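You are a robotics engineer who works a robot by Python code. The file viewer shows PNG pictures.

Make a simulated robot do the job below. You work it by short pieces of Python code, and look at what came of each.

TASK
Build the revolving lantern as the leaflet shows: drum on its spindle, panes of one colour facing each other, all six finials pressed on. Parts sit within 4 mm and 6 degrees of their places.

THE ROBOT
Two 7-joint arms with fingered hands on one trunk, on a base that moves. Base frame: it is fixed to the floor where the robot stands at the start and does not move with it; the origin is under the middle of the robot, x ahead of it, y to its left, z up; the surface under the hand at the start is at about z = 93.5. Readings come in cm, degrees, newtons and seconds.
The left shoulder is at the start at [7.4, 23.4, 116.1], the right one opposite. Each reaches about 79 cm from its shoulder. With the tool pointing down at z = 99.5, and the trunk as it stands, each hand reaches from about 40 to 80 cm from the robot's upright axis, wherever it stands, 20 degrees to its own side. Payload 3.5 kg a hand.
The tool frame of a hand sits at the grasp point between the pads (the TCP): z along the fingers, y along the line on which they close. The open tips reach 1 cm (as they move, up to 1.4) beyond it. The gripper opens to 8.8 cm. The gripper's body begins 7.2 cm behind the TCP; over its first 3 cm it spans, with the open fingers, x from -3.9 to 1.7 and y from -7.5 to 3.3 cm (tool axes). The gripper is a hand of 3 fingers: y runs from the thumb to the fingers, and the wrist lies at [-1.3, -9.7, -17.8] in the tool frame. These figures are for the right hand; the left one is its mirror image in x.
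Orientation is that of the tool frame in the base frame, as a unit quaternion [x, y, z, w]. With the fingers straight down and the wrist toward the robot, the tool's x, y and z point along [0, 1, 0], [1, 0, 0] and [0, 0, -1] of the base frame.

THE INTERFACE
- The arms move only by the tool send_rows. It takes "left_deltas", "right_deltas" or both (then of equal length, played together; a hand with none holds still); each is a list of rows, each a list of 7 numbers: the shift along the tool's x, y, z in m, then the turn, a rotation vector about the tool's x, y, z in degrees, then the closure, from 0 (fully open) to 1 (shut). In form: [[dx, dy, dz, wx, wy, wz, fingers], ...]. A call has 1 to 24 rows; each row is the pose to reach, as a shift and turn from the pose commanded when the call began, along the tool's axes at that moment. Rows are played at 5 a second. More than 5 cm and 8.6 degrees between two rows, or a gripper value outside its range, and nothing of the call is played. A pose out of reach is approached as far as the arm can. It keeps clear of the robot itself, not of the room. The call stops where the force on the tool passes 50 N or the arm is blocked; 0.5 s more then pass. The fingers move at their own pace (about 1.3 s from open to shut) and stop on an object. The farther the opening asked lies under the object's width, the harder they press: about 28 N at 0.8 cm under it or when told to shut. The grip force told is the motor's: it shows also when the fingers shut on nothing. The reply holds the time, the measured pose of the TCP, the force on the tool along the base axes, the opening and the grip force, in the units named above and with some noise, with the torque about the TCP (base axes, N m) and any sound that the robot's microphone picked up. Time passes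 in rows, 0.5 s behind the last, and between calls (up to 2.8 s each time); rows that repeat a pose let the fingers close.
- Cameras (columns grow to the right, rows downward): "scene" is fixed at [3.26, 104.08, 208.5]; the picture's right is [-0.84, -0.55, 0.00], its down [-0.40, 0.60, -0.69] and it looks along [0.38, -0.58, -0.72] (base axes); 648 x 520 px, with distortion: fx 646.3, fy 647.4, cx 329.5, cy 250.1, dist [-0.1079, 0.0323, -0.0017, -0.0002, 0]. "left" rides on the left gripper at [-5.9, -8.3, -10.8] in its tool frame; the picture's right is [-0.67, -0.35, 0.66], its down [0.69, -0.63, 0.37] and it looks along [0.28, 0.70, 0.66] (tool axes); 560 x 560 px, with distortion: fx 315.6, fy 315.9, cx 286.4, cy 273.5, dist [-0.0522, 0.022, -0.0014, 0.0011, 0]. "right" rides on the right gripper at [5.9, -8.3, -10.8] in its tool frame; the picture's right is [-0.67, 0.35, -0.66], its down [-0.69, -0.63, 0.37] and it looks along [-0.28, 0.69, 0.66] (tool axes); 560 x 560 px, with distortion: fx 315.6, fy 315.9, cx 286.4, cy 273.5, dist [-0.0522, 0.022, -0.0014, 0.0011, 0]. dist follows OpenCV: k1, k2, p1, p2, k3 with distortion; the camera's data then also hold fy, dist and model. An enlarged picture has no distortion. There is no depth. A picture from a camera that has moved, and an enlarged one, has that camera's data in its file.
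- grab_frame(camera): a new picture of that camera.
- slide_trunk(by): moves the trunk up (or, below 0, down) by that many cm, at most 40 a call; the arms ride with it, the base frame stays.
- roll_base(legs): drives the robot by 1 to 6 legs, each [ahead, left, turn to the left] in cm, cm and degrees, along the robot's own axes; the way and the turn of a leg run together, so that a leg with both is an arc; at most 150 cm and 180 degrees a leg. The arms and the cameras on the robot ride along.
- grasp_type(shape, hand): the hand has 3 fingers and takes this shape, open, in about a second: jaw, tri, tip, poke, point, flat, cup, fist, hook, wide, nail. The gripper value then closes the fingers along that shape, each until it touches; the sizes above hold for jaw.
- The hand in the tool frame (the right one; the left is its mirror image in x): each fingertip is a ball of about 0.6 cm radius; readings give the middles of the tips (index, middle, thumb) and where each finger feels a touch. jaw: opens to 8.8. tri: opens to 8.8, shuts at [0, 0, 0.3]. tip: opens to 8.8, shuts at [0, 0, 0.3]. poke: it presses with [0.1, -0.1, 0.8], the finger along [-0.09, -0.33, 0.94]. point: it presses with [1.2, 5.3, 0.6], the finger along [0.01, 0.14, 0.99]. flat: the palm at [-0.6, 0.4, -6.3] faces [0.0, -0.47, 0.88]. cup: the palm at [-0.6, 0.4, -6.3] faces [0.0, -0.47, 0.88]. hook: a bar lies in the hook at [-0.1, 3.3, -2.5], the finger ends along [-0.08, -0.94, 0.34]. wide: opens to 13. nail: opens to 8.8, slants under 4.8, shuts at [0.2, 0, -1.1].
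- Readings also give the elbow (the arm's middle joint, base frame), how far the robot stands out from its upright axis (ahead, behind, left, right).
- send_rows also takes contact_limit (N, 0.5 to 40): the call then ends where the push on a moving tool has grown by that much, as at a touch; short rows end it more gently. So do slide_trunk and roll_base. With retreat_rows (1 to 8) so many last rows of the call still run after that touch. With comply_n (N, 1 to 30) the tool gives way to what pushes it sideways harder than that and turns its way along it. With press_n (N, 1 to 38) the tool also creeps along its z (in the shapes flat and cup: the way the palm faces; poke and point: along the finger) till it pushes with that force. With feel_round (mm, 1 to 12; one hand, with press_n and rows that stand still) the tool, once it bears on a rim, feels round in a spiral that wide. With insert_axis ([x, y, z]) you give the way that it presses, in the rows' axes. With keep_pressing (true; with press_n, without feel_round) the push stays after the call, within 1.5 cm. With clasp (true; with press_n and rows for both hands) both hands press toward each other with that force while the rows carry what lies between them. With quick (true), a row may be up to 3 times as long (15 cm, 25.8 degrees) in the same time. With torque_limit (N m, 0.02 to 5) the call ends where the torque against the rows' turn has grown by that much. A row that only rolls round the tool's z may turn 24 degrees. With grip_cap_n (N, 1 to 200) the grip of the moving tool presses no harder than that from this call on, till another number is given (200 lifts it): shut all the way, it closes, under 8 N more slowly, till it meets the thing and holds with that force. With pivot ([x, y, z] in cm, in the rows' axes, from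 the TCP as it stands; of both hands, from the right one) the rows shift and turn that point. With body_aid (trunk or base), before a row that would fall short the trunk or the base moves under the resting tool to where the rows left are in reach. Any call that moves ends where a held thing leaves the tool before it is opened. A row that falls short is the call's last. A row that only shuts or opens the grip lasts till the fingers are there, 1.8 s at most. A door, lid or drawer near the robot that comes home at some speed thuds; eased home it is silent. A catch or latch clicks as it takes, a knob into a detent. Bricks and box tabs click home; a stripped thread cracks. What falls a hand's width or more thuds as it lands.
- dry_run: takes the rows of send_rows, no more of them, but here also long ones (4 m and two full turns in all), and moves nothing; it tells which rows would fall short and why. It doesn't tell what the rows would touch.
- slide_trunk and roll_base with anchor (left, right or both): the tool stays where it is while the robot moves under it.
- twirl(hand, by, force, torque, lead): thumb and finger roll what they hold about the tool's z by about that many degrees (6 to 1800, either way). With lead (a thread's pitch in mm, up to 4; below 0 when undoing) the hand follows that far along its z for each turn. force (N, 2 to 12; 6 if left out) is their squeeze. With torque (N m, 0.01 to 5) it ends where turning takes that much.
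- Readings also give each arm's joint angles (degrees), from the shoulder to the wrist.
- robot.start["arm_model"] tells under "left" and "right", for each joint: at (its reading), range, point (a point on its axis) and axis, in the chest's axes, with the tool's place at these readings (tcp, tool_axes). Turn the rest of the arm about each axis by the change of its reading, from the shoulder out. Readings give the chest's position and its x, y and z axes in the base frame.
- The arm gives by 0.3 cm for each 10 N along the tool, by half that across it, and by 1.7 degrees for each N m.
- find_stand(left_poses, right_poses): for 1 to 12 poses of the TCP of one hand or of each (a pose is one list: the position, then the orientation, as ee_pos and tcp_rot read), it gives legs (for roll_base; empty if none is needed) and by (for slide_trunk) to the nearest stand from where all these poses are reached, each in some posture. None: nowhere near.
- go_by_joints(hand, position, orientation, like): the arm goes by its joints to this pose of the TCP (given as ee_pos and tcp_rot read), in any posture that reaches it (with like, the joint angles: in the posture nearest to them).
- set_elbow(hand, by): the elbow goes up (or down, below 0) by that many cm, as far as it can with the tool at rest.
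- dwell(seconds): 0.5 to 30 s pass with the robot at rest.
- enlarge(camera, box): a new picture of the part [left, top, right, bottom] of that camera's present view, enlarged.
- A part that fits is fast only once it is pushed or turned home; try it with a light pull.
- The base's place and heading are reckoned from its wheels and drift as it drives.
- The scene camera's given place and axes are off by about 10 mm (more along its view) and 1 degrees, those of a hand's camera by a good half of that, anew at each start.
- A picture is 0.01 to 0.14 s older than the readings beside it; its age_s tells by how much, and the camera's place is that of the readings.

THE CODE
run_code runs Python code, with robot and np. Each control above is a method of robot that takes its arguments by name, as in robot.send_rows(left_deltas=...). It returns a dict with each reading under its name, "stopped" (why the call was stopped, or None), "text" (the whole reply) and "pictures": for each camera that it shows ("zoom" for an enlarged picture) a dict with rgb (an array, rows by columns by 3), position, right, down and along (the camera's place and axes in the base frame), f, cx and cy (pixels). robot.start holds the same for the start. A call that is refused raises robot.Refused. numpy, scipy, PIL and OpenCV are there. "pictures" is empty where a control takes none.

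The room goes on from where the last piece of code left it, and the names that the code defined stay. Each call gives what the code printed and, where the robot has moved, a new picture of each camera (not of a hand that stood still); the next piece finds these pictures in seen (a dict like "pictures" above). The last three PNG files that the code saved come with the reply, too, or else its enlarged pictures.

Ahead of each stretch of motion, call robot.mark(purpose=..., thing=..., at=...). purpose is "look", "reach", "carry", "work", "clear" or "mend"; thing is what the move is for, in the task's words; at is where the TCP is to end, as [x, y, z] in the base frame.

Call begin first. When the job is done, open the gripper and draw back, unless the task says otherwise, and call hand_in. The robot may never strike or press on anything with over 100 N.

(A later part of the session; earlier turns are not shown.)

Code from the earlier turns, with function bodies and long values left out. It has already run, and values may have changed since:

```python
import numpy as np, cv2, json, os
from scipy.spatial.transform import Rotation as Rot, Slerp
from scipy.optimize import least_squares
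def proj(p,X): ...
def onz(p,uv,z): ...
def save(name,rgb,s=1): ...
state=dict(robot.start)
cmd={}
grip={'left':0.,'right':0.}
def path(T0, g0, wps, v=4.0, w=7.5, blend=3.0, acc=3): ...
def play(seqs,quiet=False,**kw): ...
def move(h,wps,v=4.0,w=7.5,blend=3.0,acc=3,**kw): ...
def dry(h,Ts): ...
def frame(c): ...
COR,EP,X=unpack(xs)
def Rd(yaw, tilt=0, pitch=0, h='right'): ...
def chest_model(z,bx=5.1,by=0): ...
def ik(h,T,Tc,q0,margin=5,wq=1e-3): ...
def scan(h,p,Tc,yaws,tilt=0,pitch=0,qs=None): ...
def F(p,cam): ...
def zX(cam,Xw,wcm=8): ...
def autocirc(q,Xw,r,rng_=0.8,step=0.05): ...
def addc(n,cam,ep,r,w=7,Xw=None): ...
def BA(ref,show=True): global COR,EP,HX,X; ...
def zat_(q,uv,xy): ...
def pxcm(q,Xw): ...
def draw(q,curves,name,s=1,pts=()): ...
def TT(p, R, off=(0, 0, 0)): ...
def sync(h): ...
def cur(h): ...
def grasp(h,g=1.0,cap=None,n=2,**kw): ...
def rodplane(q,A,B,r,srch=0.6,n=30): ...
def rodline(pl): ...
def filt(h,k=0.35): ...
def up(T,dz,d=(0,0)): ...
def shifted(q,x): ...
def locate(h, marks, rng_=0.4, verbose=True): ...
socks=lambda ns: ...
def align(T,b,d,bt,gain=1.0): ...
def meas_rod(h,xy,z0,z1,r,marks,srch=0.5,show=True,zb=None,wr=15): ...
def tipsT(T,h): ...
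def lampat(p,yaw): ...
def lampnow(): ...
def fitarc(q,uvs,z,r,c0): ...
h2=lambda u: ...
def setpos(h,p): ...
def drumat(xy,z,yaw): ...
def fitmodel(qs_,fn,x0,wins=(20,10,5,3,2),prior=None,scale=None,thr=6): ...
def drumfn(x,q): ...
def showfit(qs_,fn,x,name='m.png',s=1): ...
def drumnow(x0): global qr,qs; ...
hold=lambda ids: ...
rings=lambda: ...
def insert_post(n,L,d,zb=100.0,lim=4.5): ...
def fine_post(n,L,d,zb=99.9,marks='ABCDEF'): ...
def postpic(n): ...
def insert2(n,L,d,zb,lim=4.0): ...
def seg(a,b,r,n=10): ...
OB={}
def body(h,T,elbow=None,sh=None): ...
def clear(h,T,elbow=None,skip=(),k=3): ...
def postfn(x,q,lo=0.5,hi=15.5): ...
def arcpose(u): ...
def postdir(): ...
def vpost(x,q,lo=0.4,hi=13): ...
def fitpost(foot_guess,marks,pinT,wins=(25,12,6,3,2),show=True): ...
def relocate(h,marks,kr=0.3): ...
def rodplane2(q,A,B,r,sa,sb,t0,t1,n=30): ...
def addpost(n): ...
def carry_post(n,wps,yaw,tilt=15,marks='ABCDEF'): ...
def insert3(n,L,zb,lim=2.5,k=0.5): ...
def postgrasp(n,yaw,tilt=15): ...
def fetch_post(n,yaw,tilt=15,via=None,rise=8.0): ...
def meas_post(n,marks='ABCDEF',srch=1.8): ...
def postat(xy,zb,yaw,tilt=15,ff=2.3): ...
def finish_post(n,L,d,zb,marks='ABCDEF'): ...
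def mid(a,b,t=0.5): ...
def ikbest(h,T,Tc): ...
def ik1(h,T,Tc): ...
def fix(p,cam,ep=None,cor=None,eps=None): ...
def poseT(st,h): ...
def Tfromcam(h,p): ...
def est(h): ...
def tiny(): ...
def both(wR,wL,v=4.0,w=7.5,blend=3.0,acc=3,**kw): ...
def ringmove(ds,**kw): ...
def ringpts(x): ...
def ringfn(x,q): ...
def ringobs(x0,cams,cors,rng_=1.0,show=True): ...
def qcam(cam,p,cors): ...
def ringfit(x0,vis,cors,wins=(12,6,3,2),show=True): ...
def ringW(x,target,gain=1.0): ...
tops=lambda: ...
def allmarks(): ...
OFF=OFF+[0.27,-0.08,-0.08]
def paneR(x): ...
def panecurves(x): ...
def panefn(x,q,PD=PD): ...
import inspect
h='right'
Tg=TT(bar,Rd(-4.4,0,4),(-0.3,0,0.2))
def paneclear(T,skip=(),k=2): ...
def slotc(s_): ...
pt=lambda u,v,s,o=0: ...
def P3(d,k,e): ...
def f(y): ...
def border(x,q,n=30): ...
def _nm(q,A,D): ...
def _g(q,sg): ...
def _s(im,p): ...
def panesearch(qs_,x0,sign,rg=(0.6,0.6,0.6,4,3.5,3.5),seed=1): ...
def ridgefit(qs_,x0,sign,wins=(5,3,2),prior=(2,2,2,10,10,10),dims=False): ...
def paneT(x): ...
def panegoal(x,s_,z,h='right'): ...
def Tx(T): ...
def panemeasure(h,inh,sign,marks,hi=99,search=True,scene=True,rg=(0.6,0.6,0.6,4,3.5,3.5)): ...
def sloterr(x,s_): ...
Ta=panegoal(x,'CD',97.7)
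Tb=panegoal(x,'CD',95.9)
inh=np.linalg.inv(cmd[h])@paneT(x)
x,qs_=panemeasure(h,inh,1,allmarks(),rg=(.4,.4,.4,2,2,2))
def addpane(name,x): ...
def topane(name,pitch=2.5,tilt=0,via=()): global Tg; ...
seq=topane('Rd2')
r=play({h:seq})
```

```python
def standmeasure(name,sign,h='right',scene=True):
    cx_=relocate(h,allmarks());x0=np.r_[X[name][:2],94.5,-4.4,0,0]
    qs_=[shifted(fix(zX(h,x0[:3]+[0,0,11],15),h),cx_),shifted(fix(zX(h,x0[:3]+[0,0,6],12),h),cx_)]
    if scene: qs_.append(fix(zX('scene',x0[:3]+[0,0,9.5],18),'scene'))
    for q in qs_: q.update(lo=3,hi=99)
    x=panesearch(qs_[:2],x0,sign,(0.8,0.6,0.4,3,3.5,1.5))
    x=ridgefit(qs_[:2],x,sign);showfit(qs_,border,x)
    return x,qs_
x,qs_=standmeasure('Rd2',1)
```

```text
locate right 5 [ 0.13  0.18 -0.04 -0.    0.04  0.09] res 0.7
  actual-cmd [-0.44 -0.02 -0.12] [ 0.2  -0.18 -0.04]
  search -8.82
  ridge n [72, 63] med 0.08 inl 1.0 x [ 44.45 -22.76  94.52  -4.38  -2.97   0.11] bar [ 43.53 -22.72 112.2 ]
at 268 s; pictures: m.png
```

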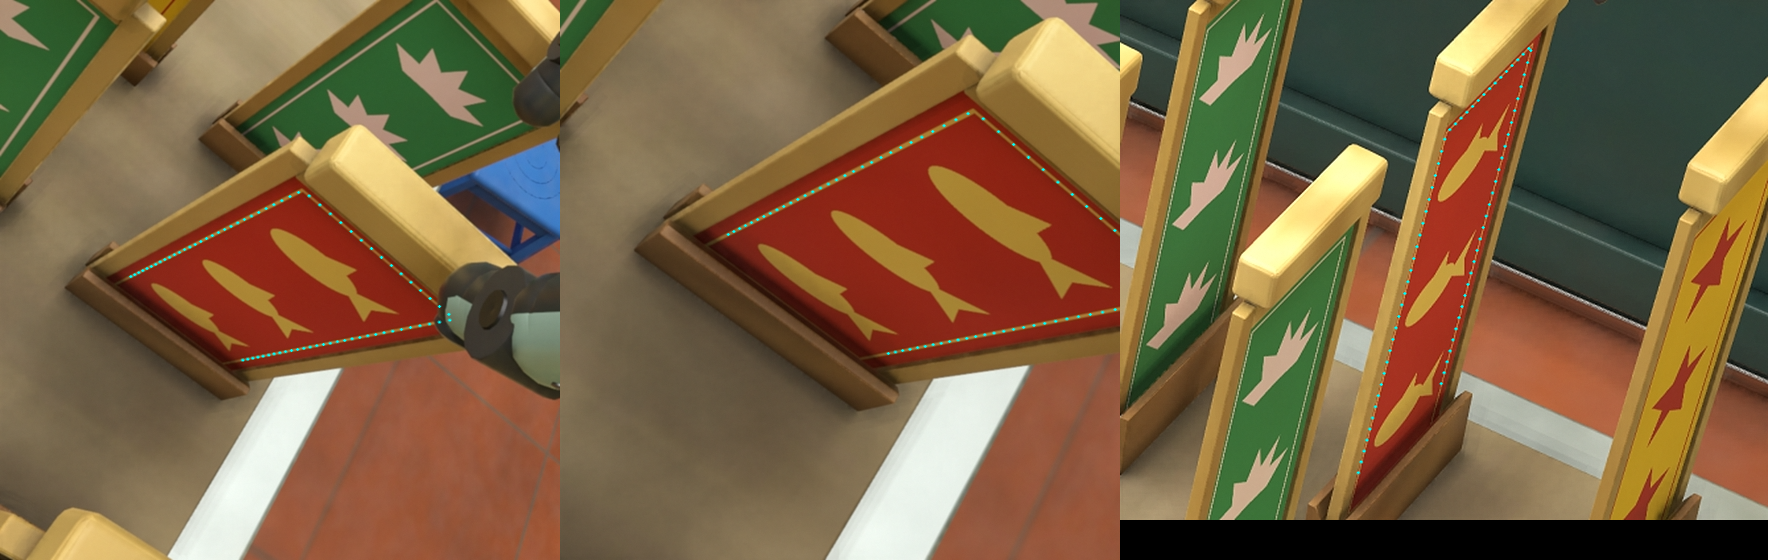

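```python
GO=(-0.3,0.1,0.42)
def takepane(x,tilt=0,h='right',go=GO):
    global Tg
    bar=paneR(x)@[0,0,17.7]+x[:3]
    Tg=TT(bar,Rd(x[3]-1.0,tilt,1.5-x[4]),go)
    r=move(h,[(Tg,0.70)],v=1.5,contact_limit=4)
    if r['stopped']: return r
    r=grasp(h,1.0,cap=8,n=2);return r
r=takepane(x)
q=zX(h,Tg[:3,3],9);q2=zX('scene',Tg[:3,3],12);save('a.png',np.hstack([q['rgb'][:520],q2['rgb']]),1.2)
```

```text
right t 269.6 pos [43.5, -22.62, 112.75] err [ 0.04 -0.35  0.06] 0.23 F [-0.6, 0.4, 0.6] M [-0.01, 0.02, 0.03] open 2.79 gf 0.1 q [75.8, 100.4, -104.6, 114.5, -144.6, 32.0, -117.9] stop None
right t 271.7 pos [43.49, -22.58, 112.72] err [ 0.03 -0.31  0.03] 0.23 F [0.6, -0.4, 0.6] M [0.0, 0.0, 0.0] open 0.72 gf 8.2 q [75.8, 100.4, -104.6, 114.6, -144.7, 32.1, -117.7] stop None
[[0.45, 0.67, 0.21], [-0.93, 0.75, 0.27], [0.02, -1.26, 0.22]] ['right_touch: [[0.52, 0.38, 0.35], [-0.92, 0.34, 0.25], [-0.04, -0.9, 0.13]]']
at 272 s; pictures: scene, right, a.png
```

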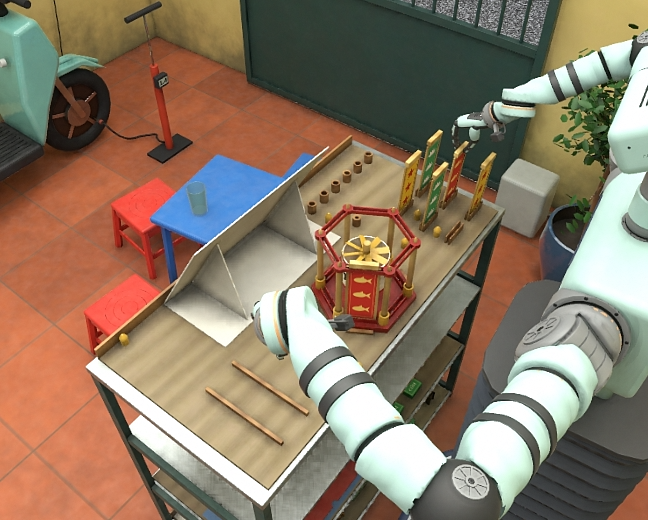

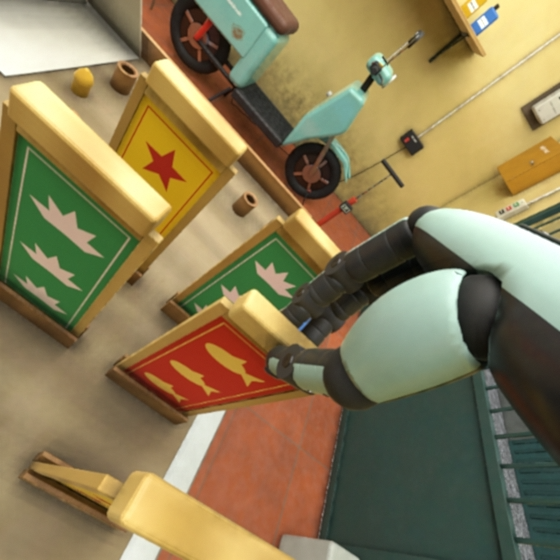

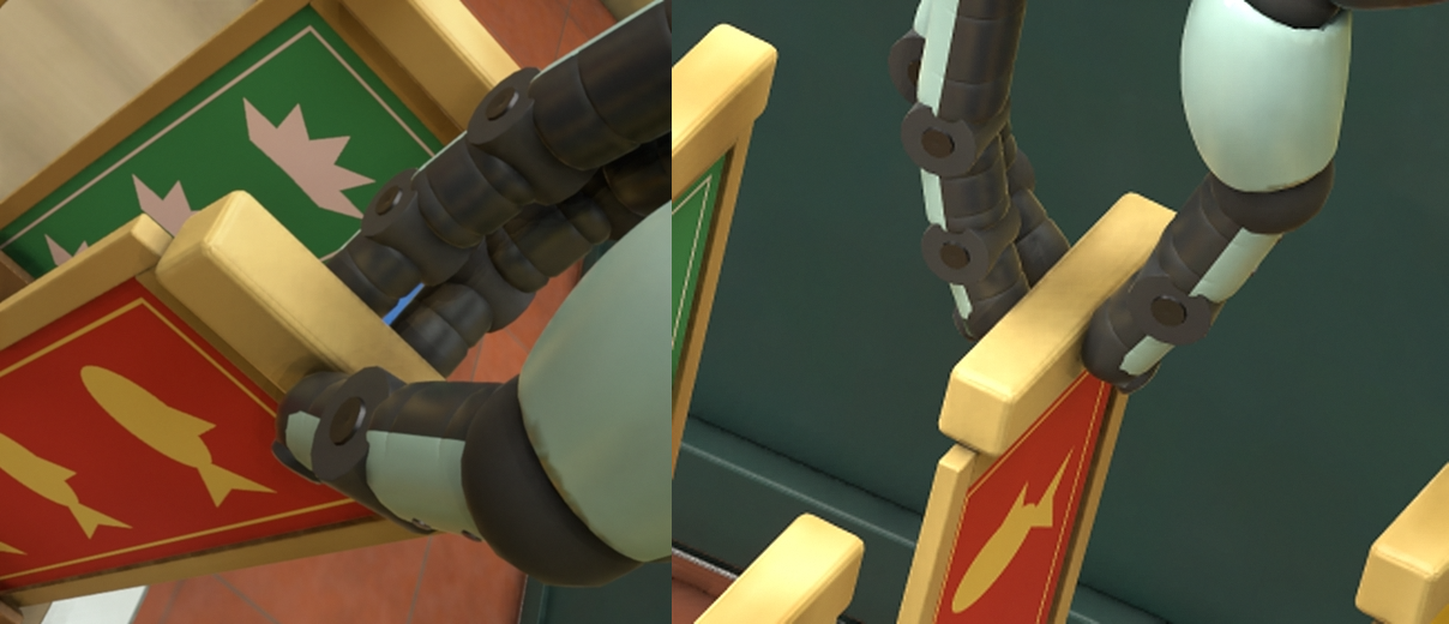

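```python
OB.pop('Rd2',None)
def paneclear(T,skip=(),k=2,inh_=None):
    M=T@(inh_ if inh_ is not None else inh)
    g=np.array([[0,a,z] for a in np.linspace(-3.3,3.3,7) for z in np.linspace(0.2,17.9,18)])
    P_=g@M[:3,:3].T+M[:3,3];out=[]
    for n,o in OB.items():
        if n in skip: continue
        D=np.linalg.norm(P_[:,None]-o[None,:,:3],axis=-1)-0.25-o[None,:,3];out.append((round(float(D.min()),1),n))
    return sorted(out)[:k]
inh=np.linalg.inv(cmd[h])@paneT(x);print(inh[:3,3])
def hoverT(s_,z=114.7):
    t_,g_,yw=slotc(s_);return paneT(np.r_[t_[:2],z,yw,0,0])@np.linalg.inv(inh)
def paneat(p,yw,lean=0): return paneT(np.r_[p,yw,lean,0])@np.linalg.inv(inh)
Th=hoverT('AF');f0=x[:3]
wps=[paneat(f0+[-.15,0,4],-4.4,-2),paneat(f0+[0.3,0.5,20.5],-8),paneat([50,5,116.6],-58),Th]
seq=path(cmd[h],grip[h],[(T,1.0) for T in wps],v=3.5,w=6,blend=3)
print(len(seq),[paneclear(T,k=1)[0] for i,(T,g) in enumerate(seq)])
d=dry(h,[T for T,g in seq]);print(d)
if min(paneclear(T,k=1)[0][0] for T,g in seq)>0.7 and d.startswith('every'):
    robot.mark(purpose='carry',thing='red pane',at=[51.2,9.3,114.0])
    r=play({h:seq});print(state[h+'_fingertips'])
    x,qs_=panemeasure(h,inh,1,allmarks());sloterr(x,'AF');print((np.linalg.inv(cmd[h])@paneT(x))[:3,3])
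```

```text
[-0.25 -0.36 18.11]
18 [(3.2, 'G1'), (3.2, 'G1'), (3.1, 'G1'), (3.0, 'G1'), (3.0, 'G1'), (2.9, 'G1'), (3.0, 'G1'), (2.8, 'G1'), (2.9, 'G1'), (2.8, 'G1'), (2.9, 'G1'), (3.1, 'G1'), (4.7, 'G1'), (6.6, 'postF'), (4.9, 'postF'), (2.7, 'postF'), (1.2, 'postF'), (1.1, 'postA')]
every row is in reach
right fingertips at the last pose, as now bent (base frame): [[52.3, 9.1, 132.7], [51.1, 8.4, 132.7], [51.1, 10.6, 132.7]]
right t 276.3 pos [51.61, 9.53, 132.97] err [ 0.15 -0.2   0.07] 0.32 F [0.4, -0.2, 0.5] M [0.01, -0.02, 0.01] open 0.68 gf 8.6 q [117.0, 37.8, -99.9, 82.5, -132.6, 126.4, -99.2] stop None
[[0.45, 0.67, 0.21], [-0.93, 0.75, 0.27], [0.02, -1.26, 0.22]]
locate right 11 [ 0.22  0.1  -0.07  0.03  0.01  0.07] res 7.9
  actual-cmd [ 0.36 -0.01 -0.02] [ 0.07 -0.09 -0.04]
  search -12.72
  ridge n [69, 68, 90] med 0.12 inl 0.9 x [ 51.59   9.81 114.76 -64.74   0.58   0.53] bar [ 51.52   9.57 132.45]
  foot across -0.24 along 0.61 z 114.76 | at ring across -0.25 along 0.56 | yaw -0.3 lean 0.6 inpl 0.5
[-0.05 -0.76 18.03]
at 276 s; pictures: scene, right, m.png
```

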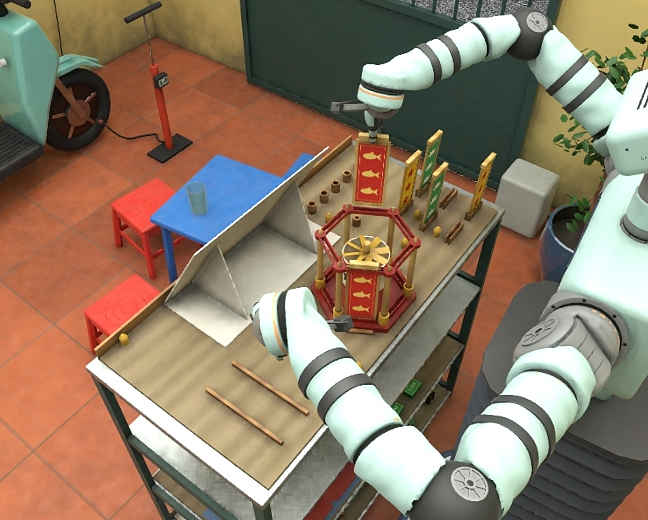

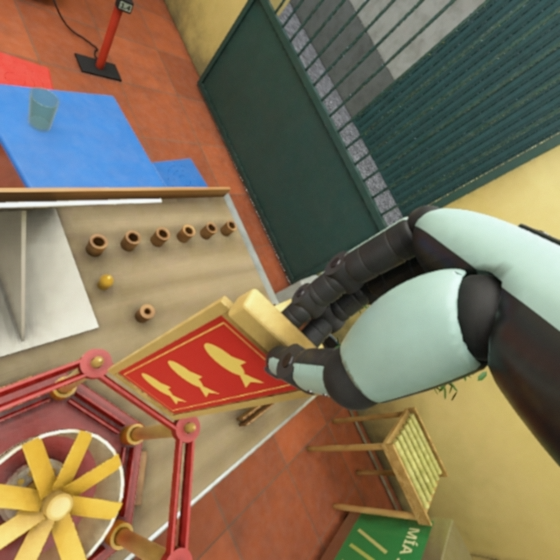

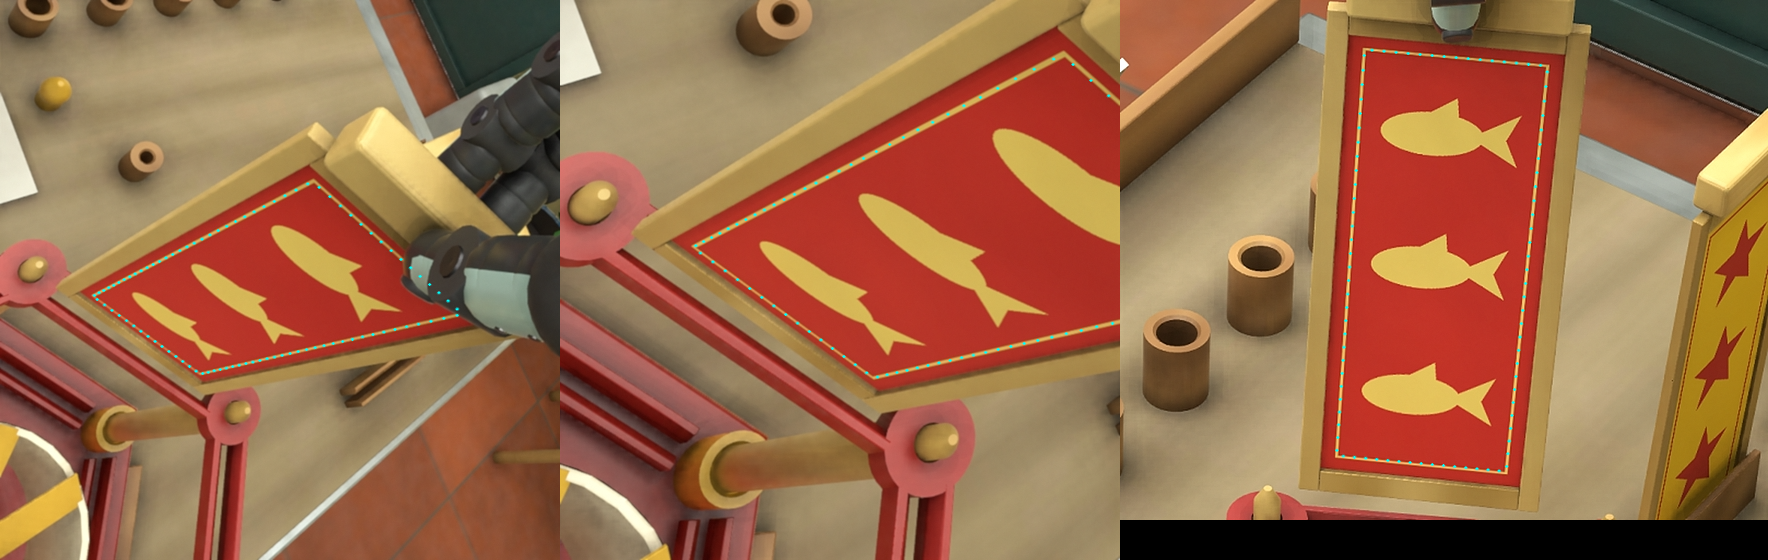

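```python
def ringupdate():
    P0=np.array([X['T'+n][:2] for n in 'ABCDEF']);P1=[];ok=[]
    for n in 'ABCDEF':
        q=fix(zX('scene',X['T'+n],6),'scene');uv,rr,rs=autocirc(q,X['T'+n],1.2,0.4);P1.append(onz(q,uv,X['T'+n][2])[:2]);ok.append(abs(rr-1.2)<0.03 and rs<0.5)
    P1=np.array(P1).reshape(6,2);ok=np.array(ok);c=P0.mean(0)
    if ok.sum()<2: print('ring: too few',ok);return
    g=lambda y:(P0-c)@np.array([[np.cos(y[2]),np.sin(y[2])],[-np.sin(y[2]),np.cos(y[2])]])+c+y[:2]
    o=least_squares(lambda y:(g(y)-P1)[ok].ravel(),[0,0,0],loss='soft_l1',f_scale=.02)
    print('  ring moved',o.x[:2],np.degrees(o.x[2]).round(2),'n',ok.sum(),'res',abs(o.fun).max().round(2),'centre',g(o.x).mean(0))
    for n,p in zip('ABCDEF',g(o.x)): X['T'+n]=np.r_[p,X['T'+n][2]]
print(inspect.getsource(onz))
ringupdate()
x,qs_=panemeasure(h,np.linalg.inv(cmd[h])@paneT(x),1,allmarks(),search=False);sloterr(x,'AF')
```

```text
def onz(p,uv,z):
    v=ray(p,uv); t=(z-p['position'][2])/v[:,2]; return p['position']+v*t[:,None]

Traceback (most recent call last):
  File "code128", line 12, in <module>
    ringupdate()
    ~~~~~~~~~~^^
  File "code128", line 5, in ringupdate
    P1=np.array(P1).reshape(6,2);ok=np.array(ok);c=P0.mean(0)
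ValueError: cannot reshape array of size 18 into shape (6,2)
at 276 s; pictures: 1674_zoom.png, 1675_zoom.png, 1676_zoom.png
```

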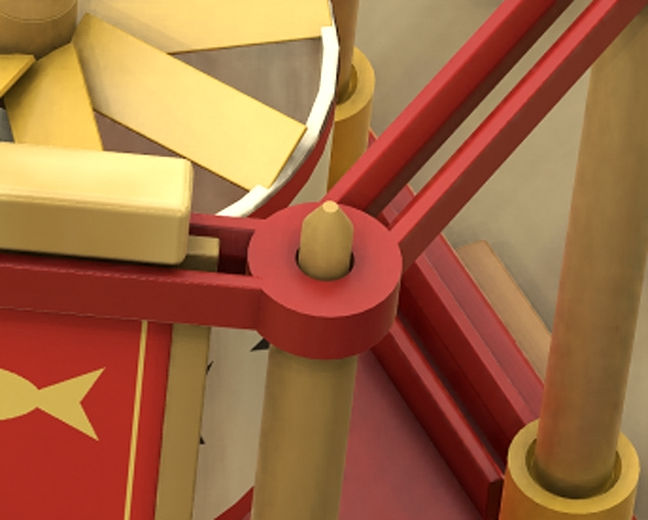

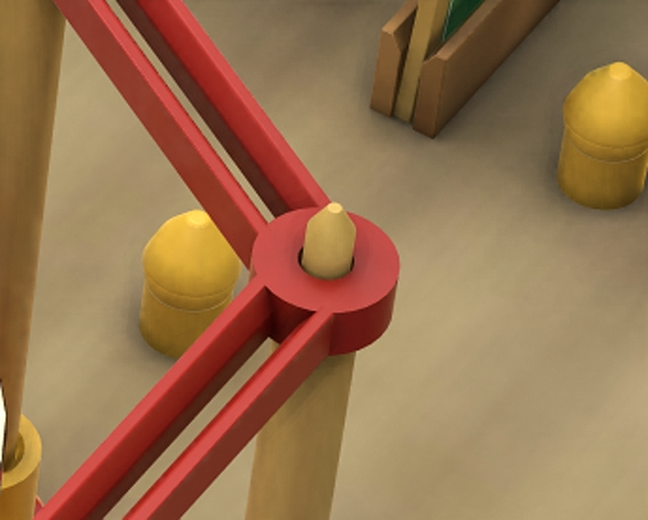

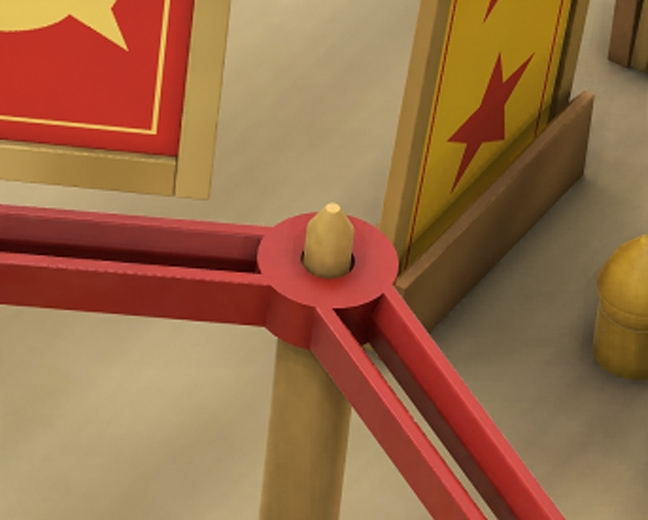

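```python
def ringupdate():
    P0=np.array([X['T'+n][:2] for n in 'ABCDEF']);P1=[];ok=[]
    for n in 'ABCDEF':
        q=fix(zX('scene',X['T'+n],6),'scene');uv,rr,rs=autocirc(q,X['T'+n],1.2,0.4);P1.append(onz(q,uv,X['T'+n][2])[0,:2]);ok.append(abs(rr-1.2)<0.03 and rs<0.5)
    P1=np.array(P1);ok=np.array(ok);c=P0.mean(0)
    if ok.sum()<2: print('ring: too few',ok);return
    g=lambda y:(P0-c)@np.array([[np.cos(y[2]),np.sin(y[2])],[-np.sin(y[2]),np.cos(y[2])]])+c+y[:2]
    o=least_squares(lambda y:(g(y)-P1)[ok].ravel(),[0,0,0],loss='soft_l1',f_scale=.02)
    print('  ring moved',o.x[:2],np.degrees(o.x[2]).round(2),'n',ok.sum(),'res',abs(o.fun).max().round(2),'centre',g(o.x).mean(0))
    for n,p in zip('ABCDEF',g(o.x)): X['T'+n]=np.r_[p,X['T'+n][2]]
ringupdate()
x,qs_=panemeasure(h,np.linalg.inv(cmd[h])@paneT(x),1,allmarks(),search=False);sloterr(x,'AF')
xh=ridgefit(qs_[:2],x,1);sloterr(xh,'AF')
for Xw,rr_ in allmarks():
    q0=fix(frame(h),h);uv=proj(q0,Xw)[0]
    if 25<uv[0]<535 and 25<uv[1]<535:
        q=fix(zX(h,Xw,5),h);uv,rr,rs=autocirc(q,Xw,rr_,0.4);print(np.round(Xw,1),((uv-proj(q,Xw)[0])/pxcm(q,Xw)).round(2),round(rr-rr_,2),round(rs,2))
tiny()
```

```text
ring moved [-0.02 -0.04] -0.13 n 6 res 0.01 centre [47.42 17.13]
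locate right 11 [ 0.2   0.18 -0.11 -0.05  0.    0.08] res 1.7
  actual-cmd [-0.02  0.07 -0.04] [ 0.04 -0.07 -0.05]
  ridge n [69, 66, 90] med 0.17 inl 0.96 x [ 51.58   9.85 114.78 -64.65   0.56   0.53] bar [ 51.51   9.63 132.48]
  foot across -0.29 along 0.62 z 114.78 | at ring across -0.32 along 0.63 | yaw -0.2 lean 0.6 inpl 0.5
  ridge n [69, 66] med 0.12 inl 1.0 x [ 51.58   9.83 114.7  -64.92   0.62   0.58] bar [ 51.5    9.58 132.4 ]
  foot across -0.27 along 0.60 z 114.70 | at ring across -0.30 along 0.61 | yaw -0.5 lean 0.6 inpl 0.6
[ 55.7  11.5 113. ] [0.29 0.09] -0.0 0.25
[ 46.7   7.2 113. ] [0.25 0.09] -0.0 0.2
[55.7 11.5 98.9] [0.25 0.13] -0.0 0.26
[46.6  7.2 98.9] [0.21 0.12] -0.0 0.24
[60.5 -1.9 97. ] [0.29 0.12] -0.0 0.23
[72.7  0.1 97.2] [0.32 0.13] 0.0 0.23
[72.3 -5.  97.2] [0.3  0.13] 0.0 0.22
[ 71.9 -10.2  97.2] [0.29 0.15] -0.0 0.22
[ 71.5 -15.4  97.2] [0.28 0.17] 0.0 0.23
[ 71.1 -20.6  97.2] [0.26 0.15] -0.0 0.21
[ 70.7 -25.8  97.2] [0.25 0.16] 0.0 0.22
at 276 s; pictures: m.png, t.png
```

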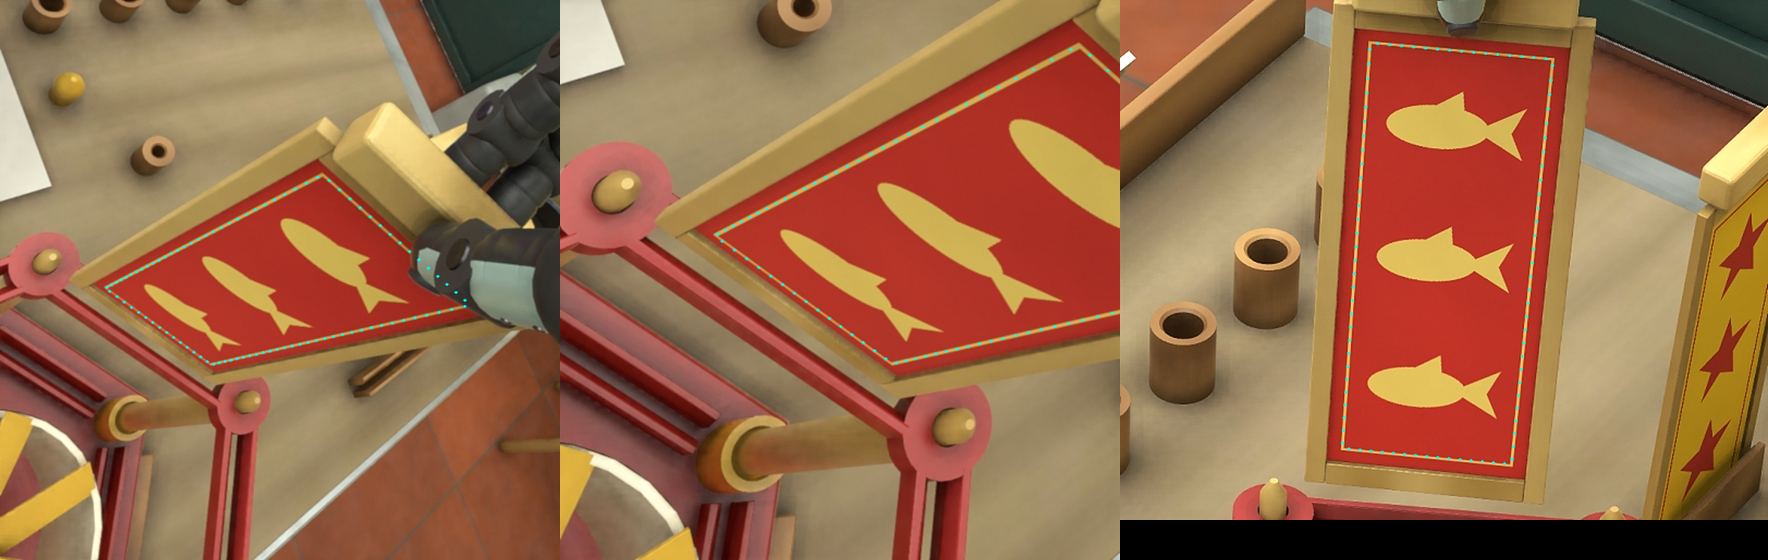

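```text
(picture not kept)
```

```python
OFF+=np.array([0.17,0.14,-0.05])
def slidein(x,s_,h='right',z=98.2):
    global inh
    Ta=panegoal(x,s_,113.8);Tb=panegoal(x,s_,z)
    inh=np.linalg.inv(cmd[h])@paneT(x)
    seq=path(cmd[h],1.0,[(Ta,1.0)],v=0.5,w=1.5)+[(Ta,1.0)]+path(Ta,1.0,[(Tb,1.0)],v=1.2,acc=3)
    r=play({h:seq},contact_limit=2.5);print(state[h+'_fingertips']);return r
r=slidein(x,'AF')
x,qs_=panemeasure(h,inh,1,allmarks(),rg=(.4,.4,.4,2,2,2),scene=False)
sloterr(x,'AF');print((np.linalg.inv(cmd[h])@paneT(x))[:3,3])
```

```text
right t 284.2 pos [51.29, 8.98, 116.39] err [ 0.   -0.37  0.08] 0.45 F [0.5, -0.6, 0.1] M [0.0, 0.0, 0.02] open 0.77 gf 8.2 q [98.3, 32.7, -100.8, 86.5, -141.0, 116.4, -80.8] stop None
[[0.45, 0.67, 0.21], [-0.93, 0.75, 0.27], [0.08, -1.21, 0.2]]
locate right 11 [ 0.19  0.1  -0.07 -0.21  0.33 -0.03] res 2.6
  actual-cmd [ 0.09 -0.13 -0.03] [ 0.1  -0.3  -0.28]
  search -7.02
  ridge n [64, 63] med 0.09 inl 0.99 x [ 50.87   9.38  98.15 -65.25   1.16  -0.54] bar [ 51.17   9.13 115.85]
  foot across -0.17 along -0.23 z 98.15 | at ring across 0.11 along -0.11 | yaw -0.9 lean 1.2 inpl -0.5
[-0.32 -1.08 17.97]
at 284 s; pictures: scene, right, m.png
```

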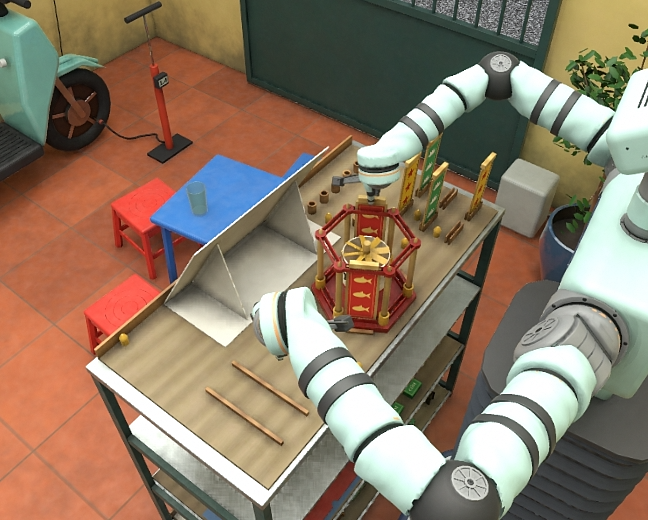

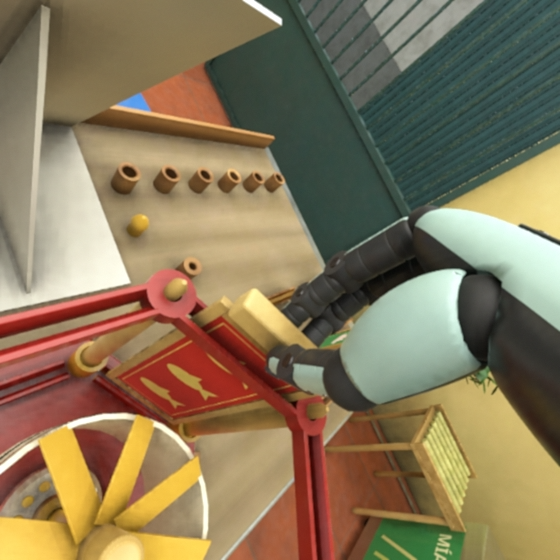

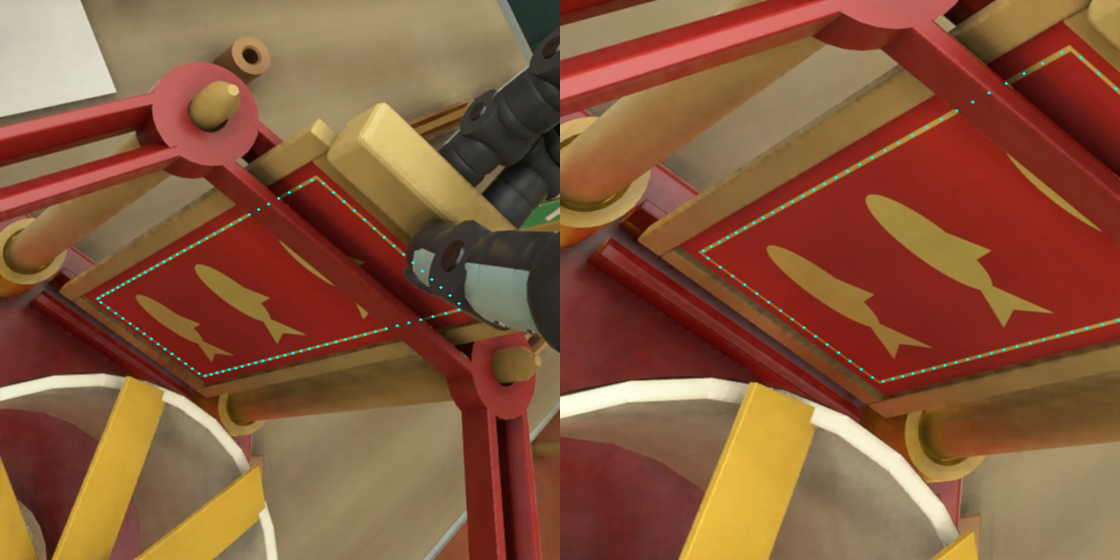

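```python
def home(x,s_,sign,h='right',scene=False):
    global inh
    Ta=panegoal(x,s_,97.7);Tb=panegoal(x,s_,95.8)
    inh=np.linalg.inv(cmd[h])@paneT(x)
    seq=path(cmd[h],1.0,[(Ta,1.0)],v=0.4,w=1.0,acc=1)+path(Ta,1.0,[(Tb,1.0)],v=0.35,acc=1)
    r=play({h:seq},contact_limit=2.5)
    x,qs_=panemeasure(h,inh,sign,allmarks(),rg=(.4,.4,.4,2,2,2),scene=scene)
    sloterr(x,s_);print((np.linalg.inv(cmd[h])@paneT(x))[:3,3]);return x
x=home(x,'AF',1)
```

```text
right t 286.6 pos [51.21, 9.41, 114.2] err [0. 0. 0.] 0.0 F [0.1, -1.0, 2.3] M [0.03, -0.03, 0.0] open 0.78 gf 8.4 q [96.9, 30.7, -102.4, 85.9, -141.9, 114.2, -78.0] stop stopped in row 8 (right hand): the force on the tool changed by as much as was asked; the commanded pose now lies on the row's line, as far along as the tool got
locate right 9 [ 0.3  -0.02  0.07  0.03  0.48  0.06] res 4.2
  actual-cmd [0.24 0.11 0.1 ] [-0.08 -0.11  0.03]
  search -6.15
  ridge n [55, 60] med 0.22 inl 1.0 x [ 51.23   9.41  96.49 -64.12  -0.15  -0.11] bar [ 51.24   9.46 114.19]
  foot across -0.04 along 0.11 z 96.49 | at ring across -0.09 along 0.12 | yaw 0.3 lean -0.1 inpl -0.1
[-0.35 -0.98 17.66]
at 287 s; pictures: scene, right, m.png
```

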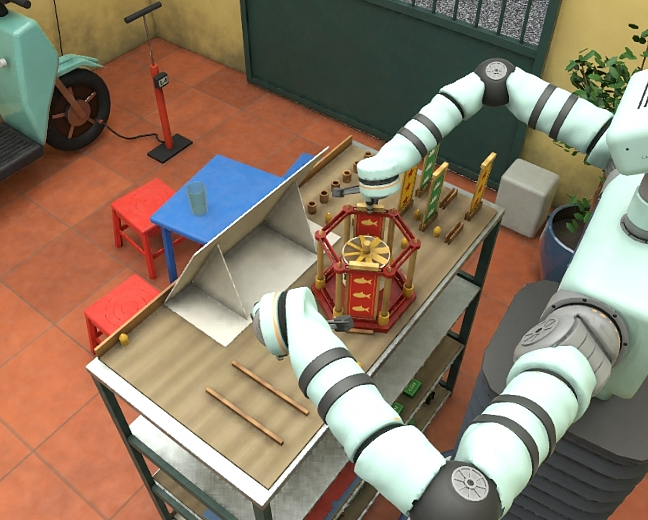

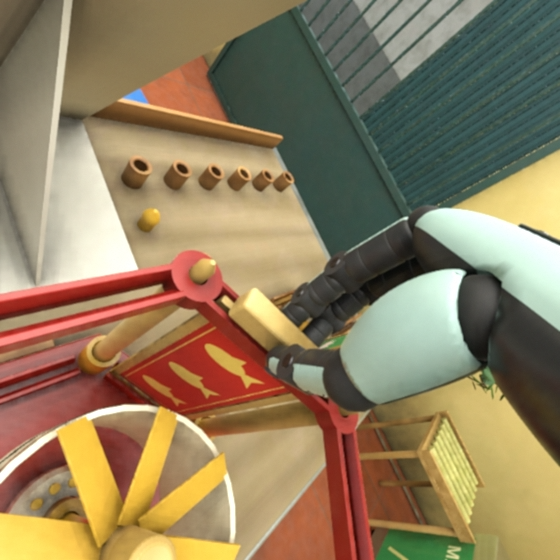

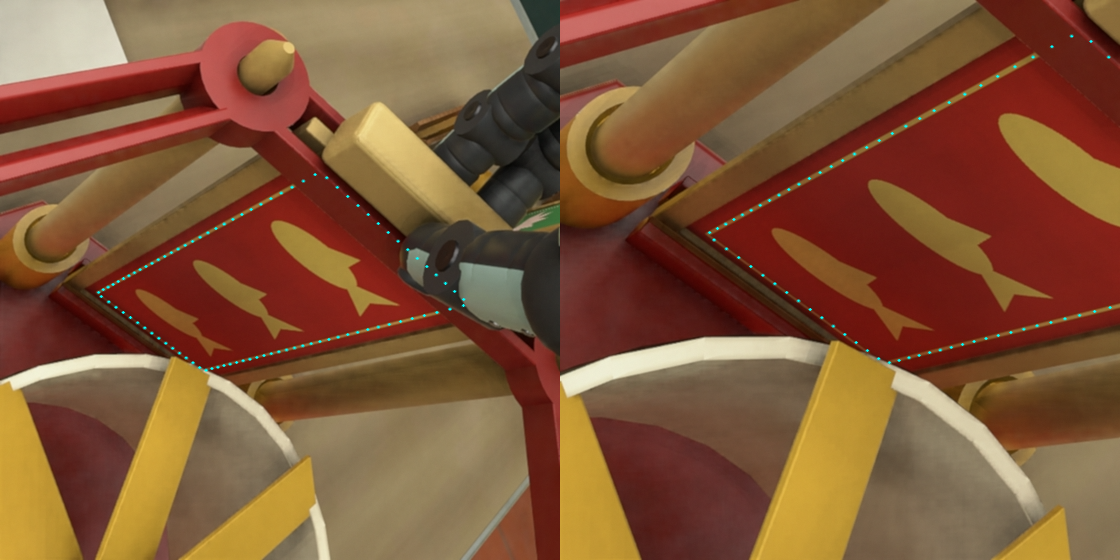

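```python
x2,qs2=panemeasure(h,np.linalg.inv(cmd[h])@paneT(x),1,allmarks(),rg=(.4,.4,.6,2,2,2),scene=True);sloterr(x2,'AF')
q=fix(zX('scene',np.array([51.2,9.3,113.]),11),'scene');draw(q,panecurves(np.r_[51.15,9.32,96.0,-64.4,0,0]),'a.png',1.5)
```

```text
locate right 9 [ 0.3  -0.02  0.07  0.03  0.48  0.06] res 4.2
  actual-cmd [0. 0. 0.] [-0.06 -0.22  0.  ]
  search -7.66
  ridge n [54, 61, 32] med 0.24 inl 0.9 x [ 51.2    9.3   96.17 -65.29   0.2    0.04] bar [ 51.22   9.24 113.87]
  foot across 0.05 along 0.04 z 96.17 | at ring across 0.10 along 0.02 | yaw -0.9 lean 0.2 inpl 0.0
at 287 s; pictures: m.png, a.png
```

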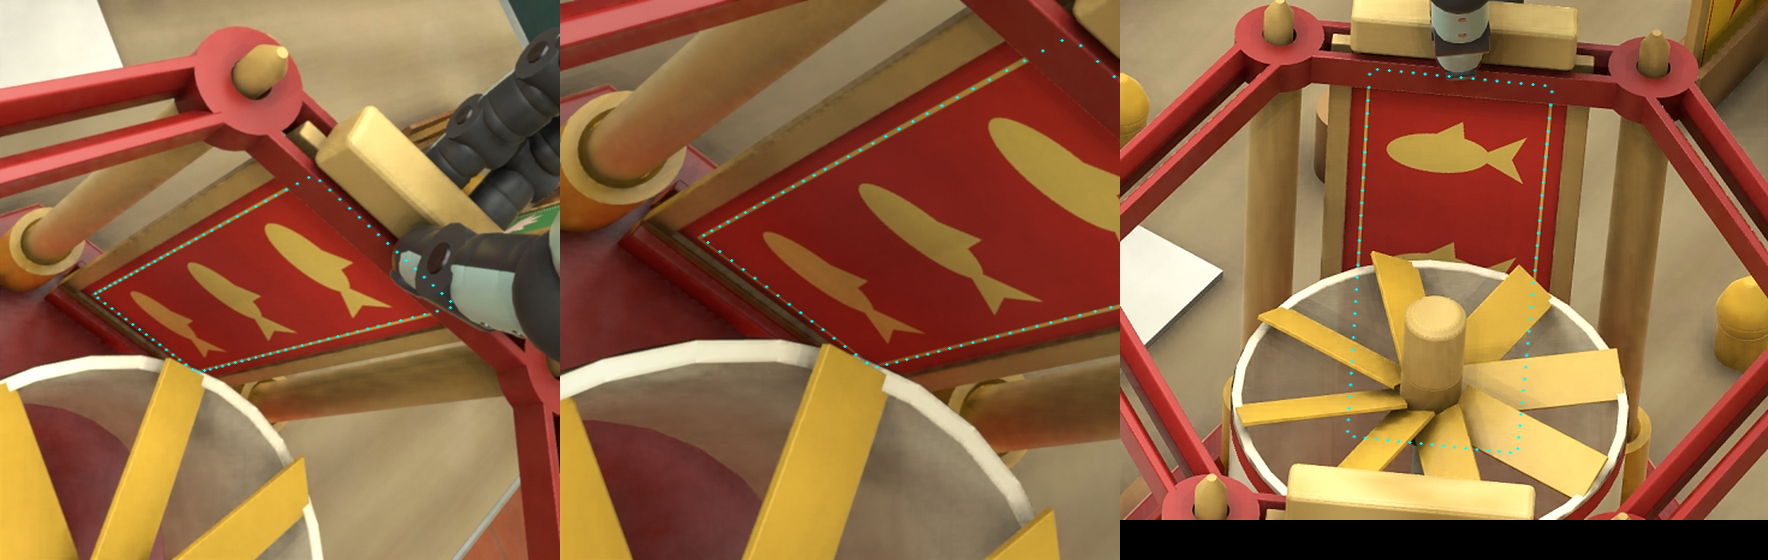

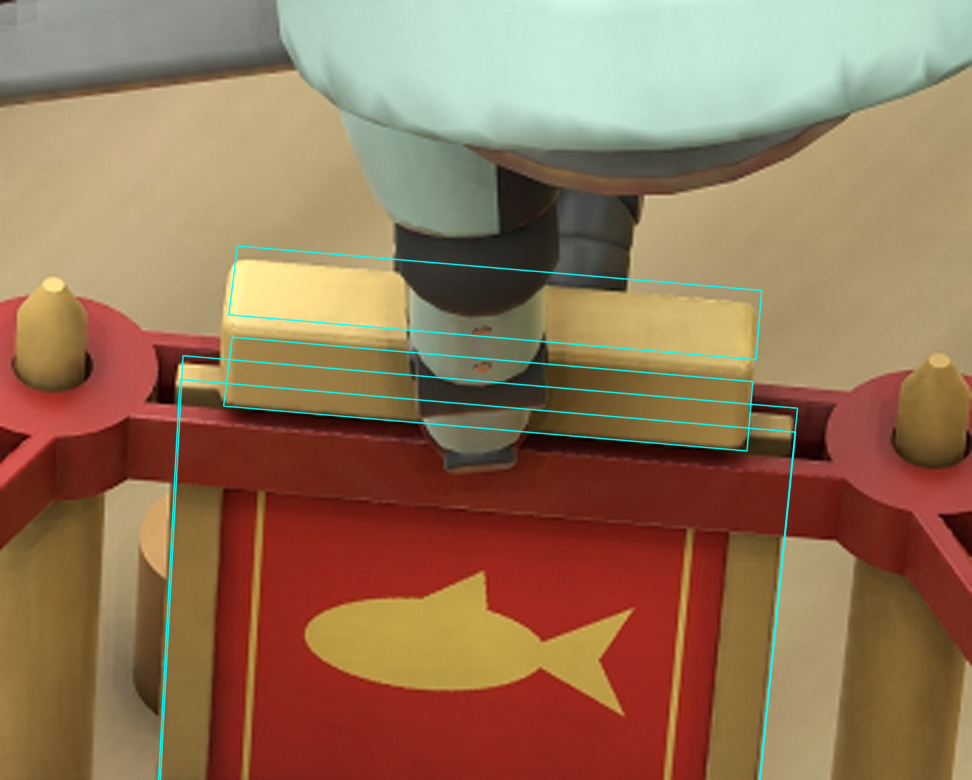

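```python
addpane('pAF',np.r_[51.15,9.32,96.0,-64.4,0,0])
X['Y1'][0]-=0.2
seq=topane('Y1',pitch=3.5)
d=dry(h,[T for T,g in seq[2:]][:24]);print(d)
if d.startswith('every'):
    r=play({h:seq[:2]},quiet=True) if False else None
    robot.mark(purpose='reach',thing='yellow pane',at=Tg[:3,3].round(1).tolist())
    r=play({h:seq})
    x,qs_=standmeasure('Y1',-1)
```

```text
min clear (7.5, 'thumbbase', 'G1')
every row is in reach
right fingertips at the last pose, as now bent (base frame): [[52.5, -12.2, 115.3], [52.5, -13.6, 115.3], [50.5, -12.5, 115.3]]
right t 292.3 pos [51.71, -12.51, 115.58] err [-0.12  0.04 -0.05] 0.42 F [-0.1, 0.1, -0.2] M [0.02, -0.03, 0.03] open 3.29 gf 0.2 q [84.5, 81.9, -101.1, 108.1, -140.5, 47.9, -120.1] stop None
locate right 7 [-0.14  0.18 -0.02 -0.01  0.18  0.03] res 0.5
  actual-cmd [-0.2   0.24 -0.09] [-0.13 -0.4   0.07]
  search -8.3
  ridge n [72, 63] med 0.07 inl 1.0 x [ 52.71 -12.85  94.55  -4.3   -2.89   0.14] bar [ 51.82 -12.83 112.23]
at 292 s; pictures: scene, right, m.png
```

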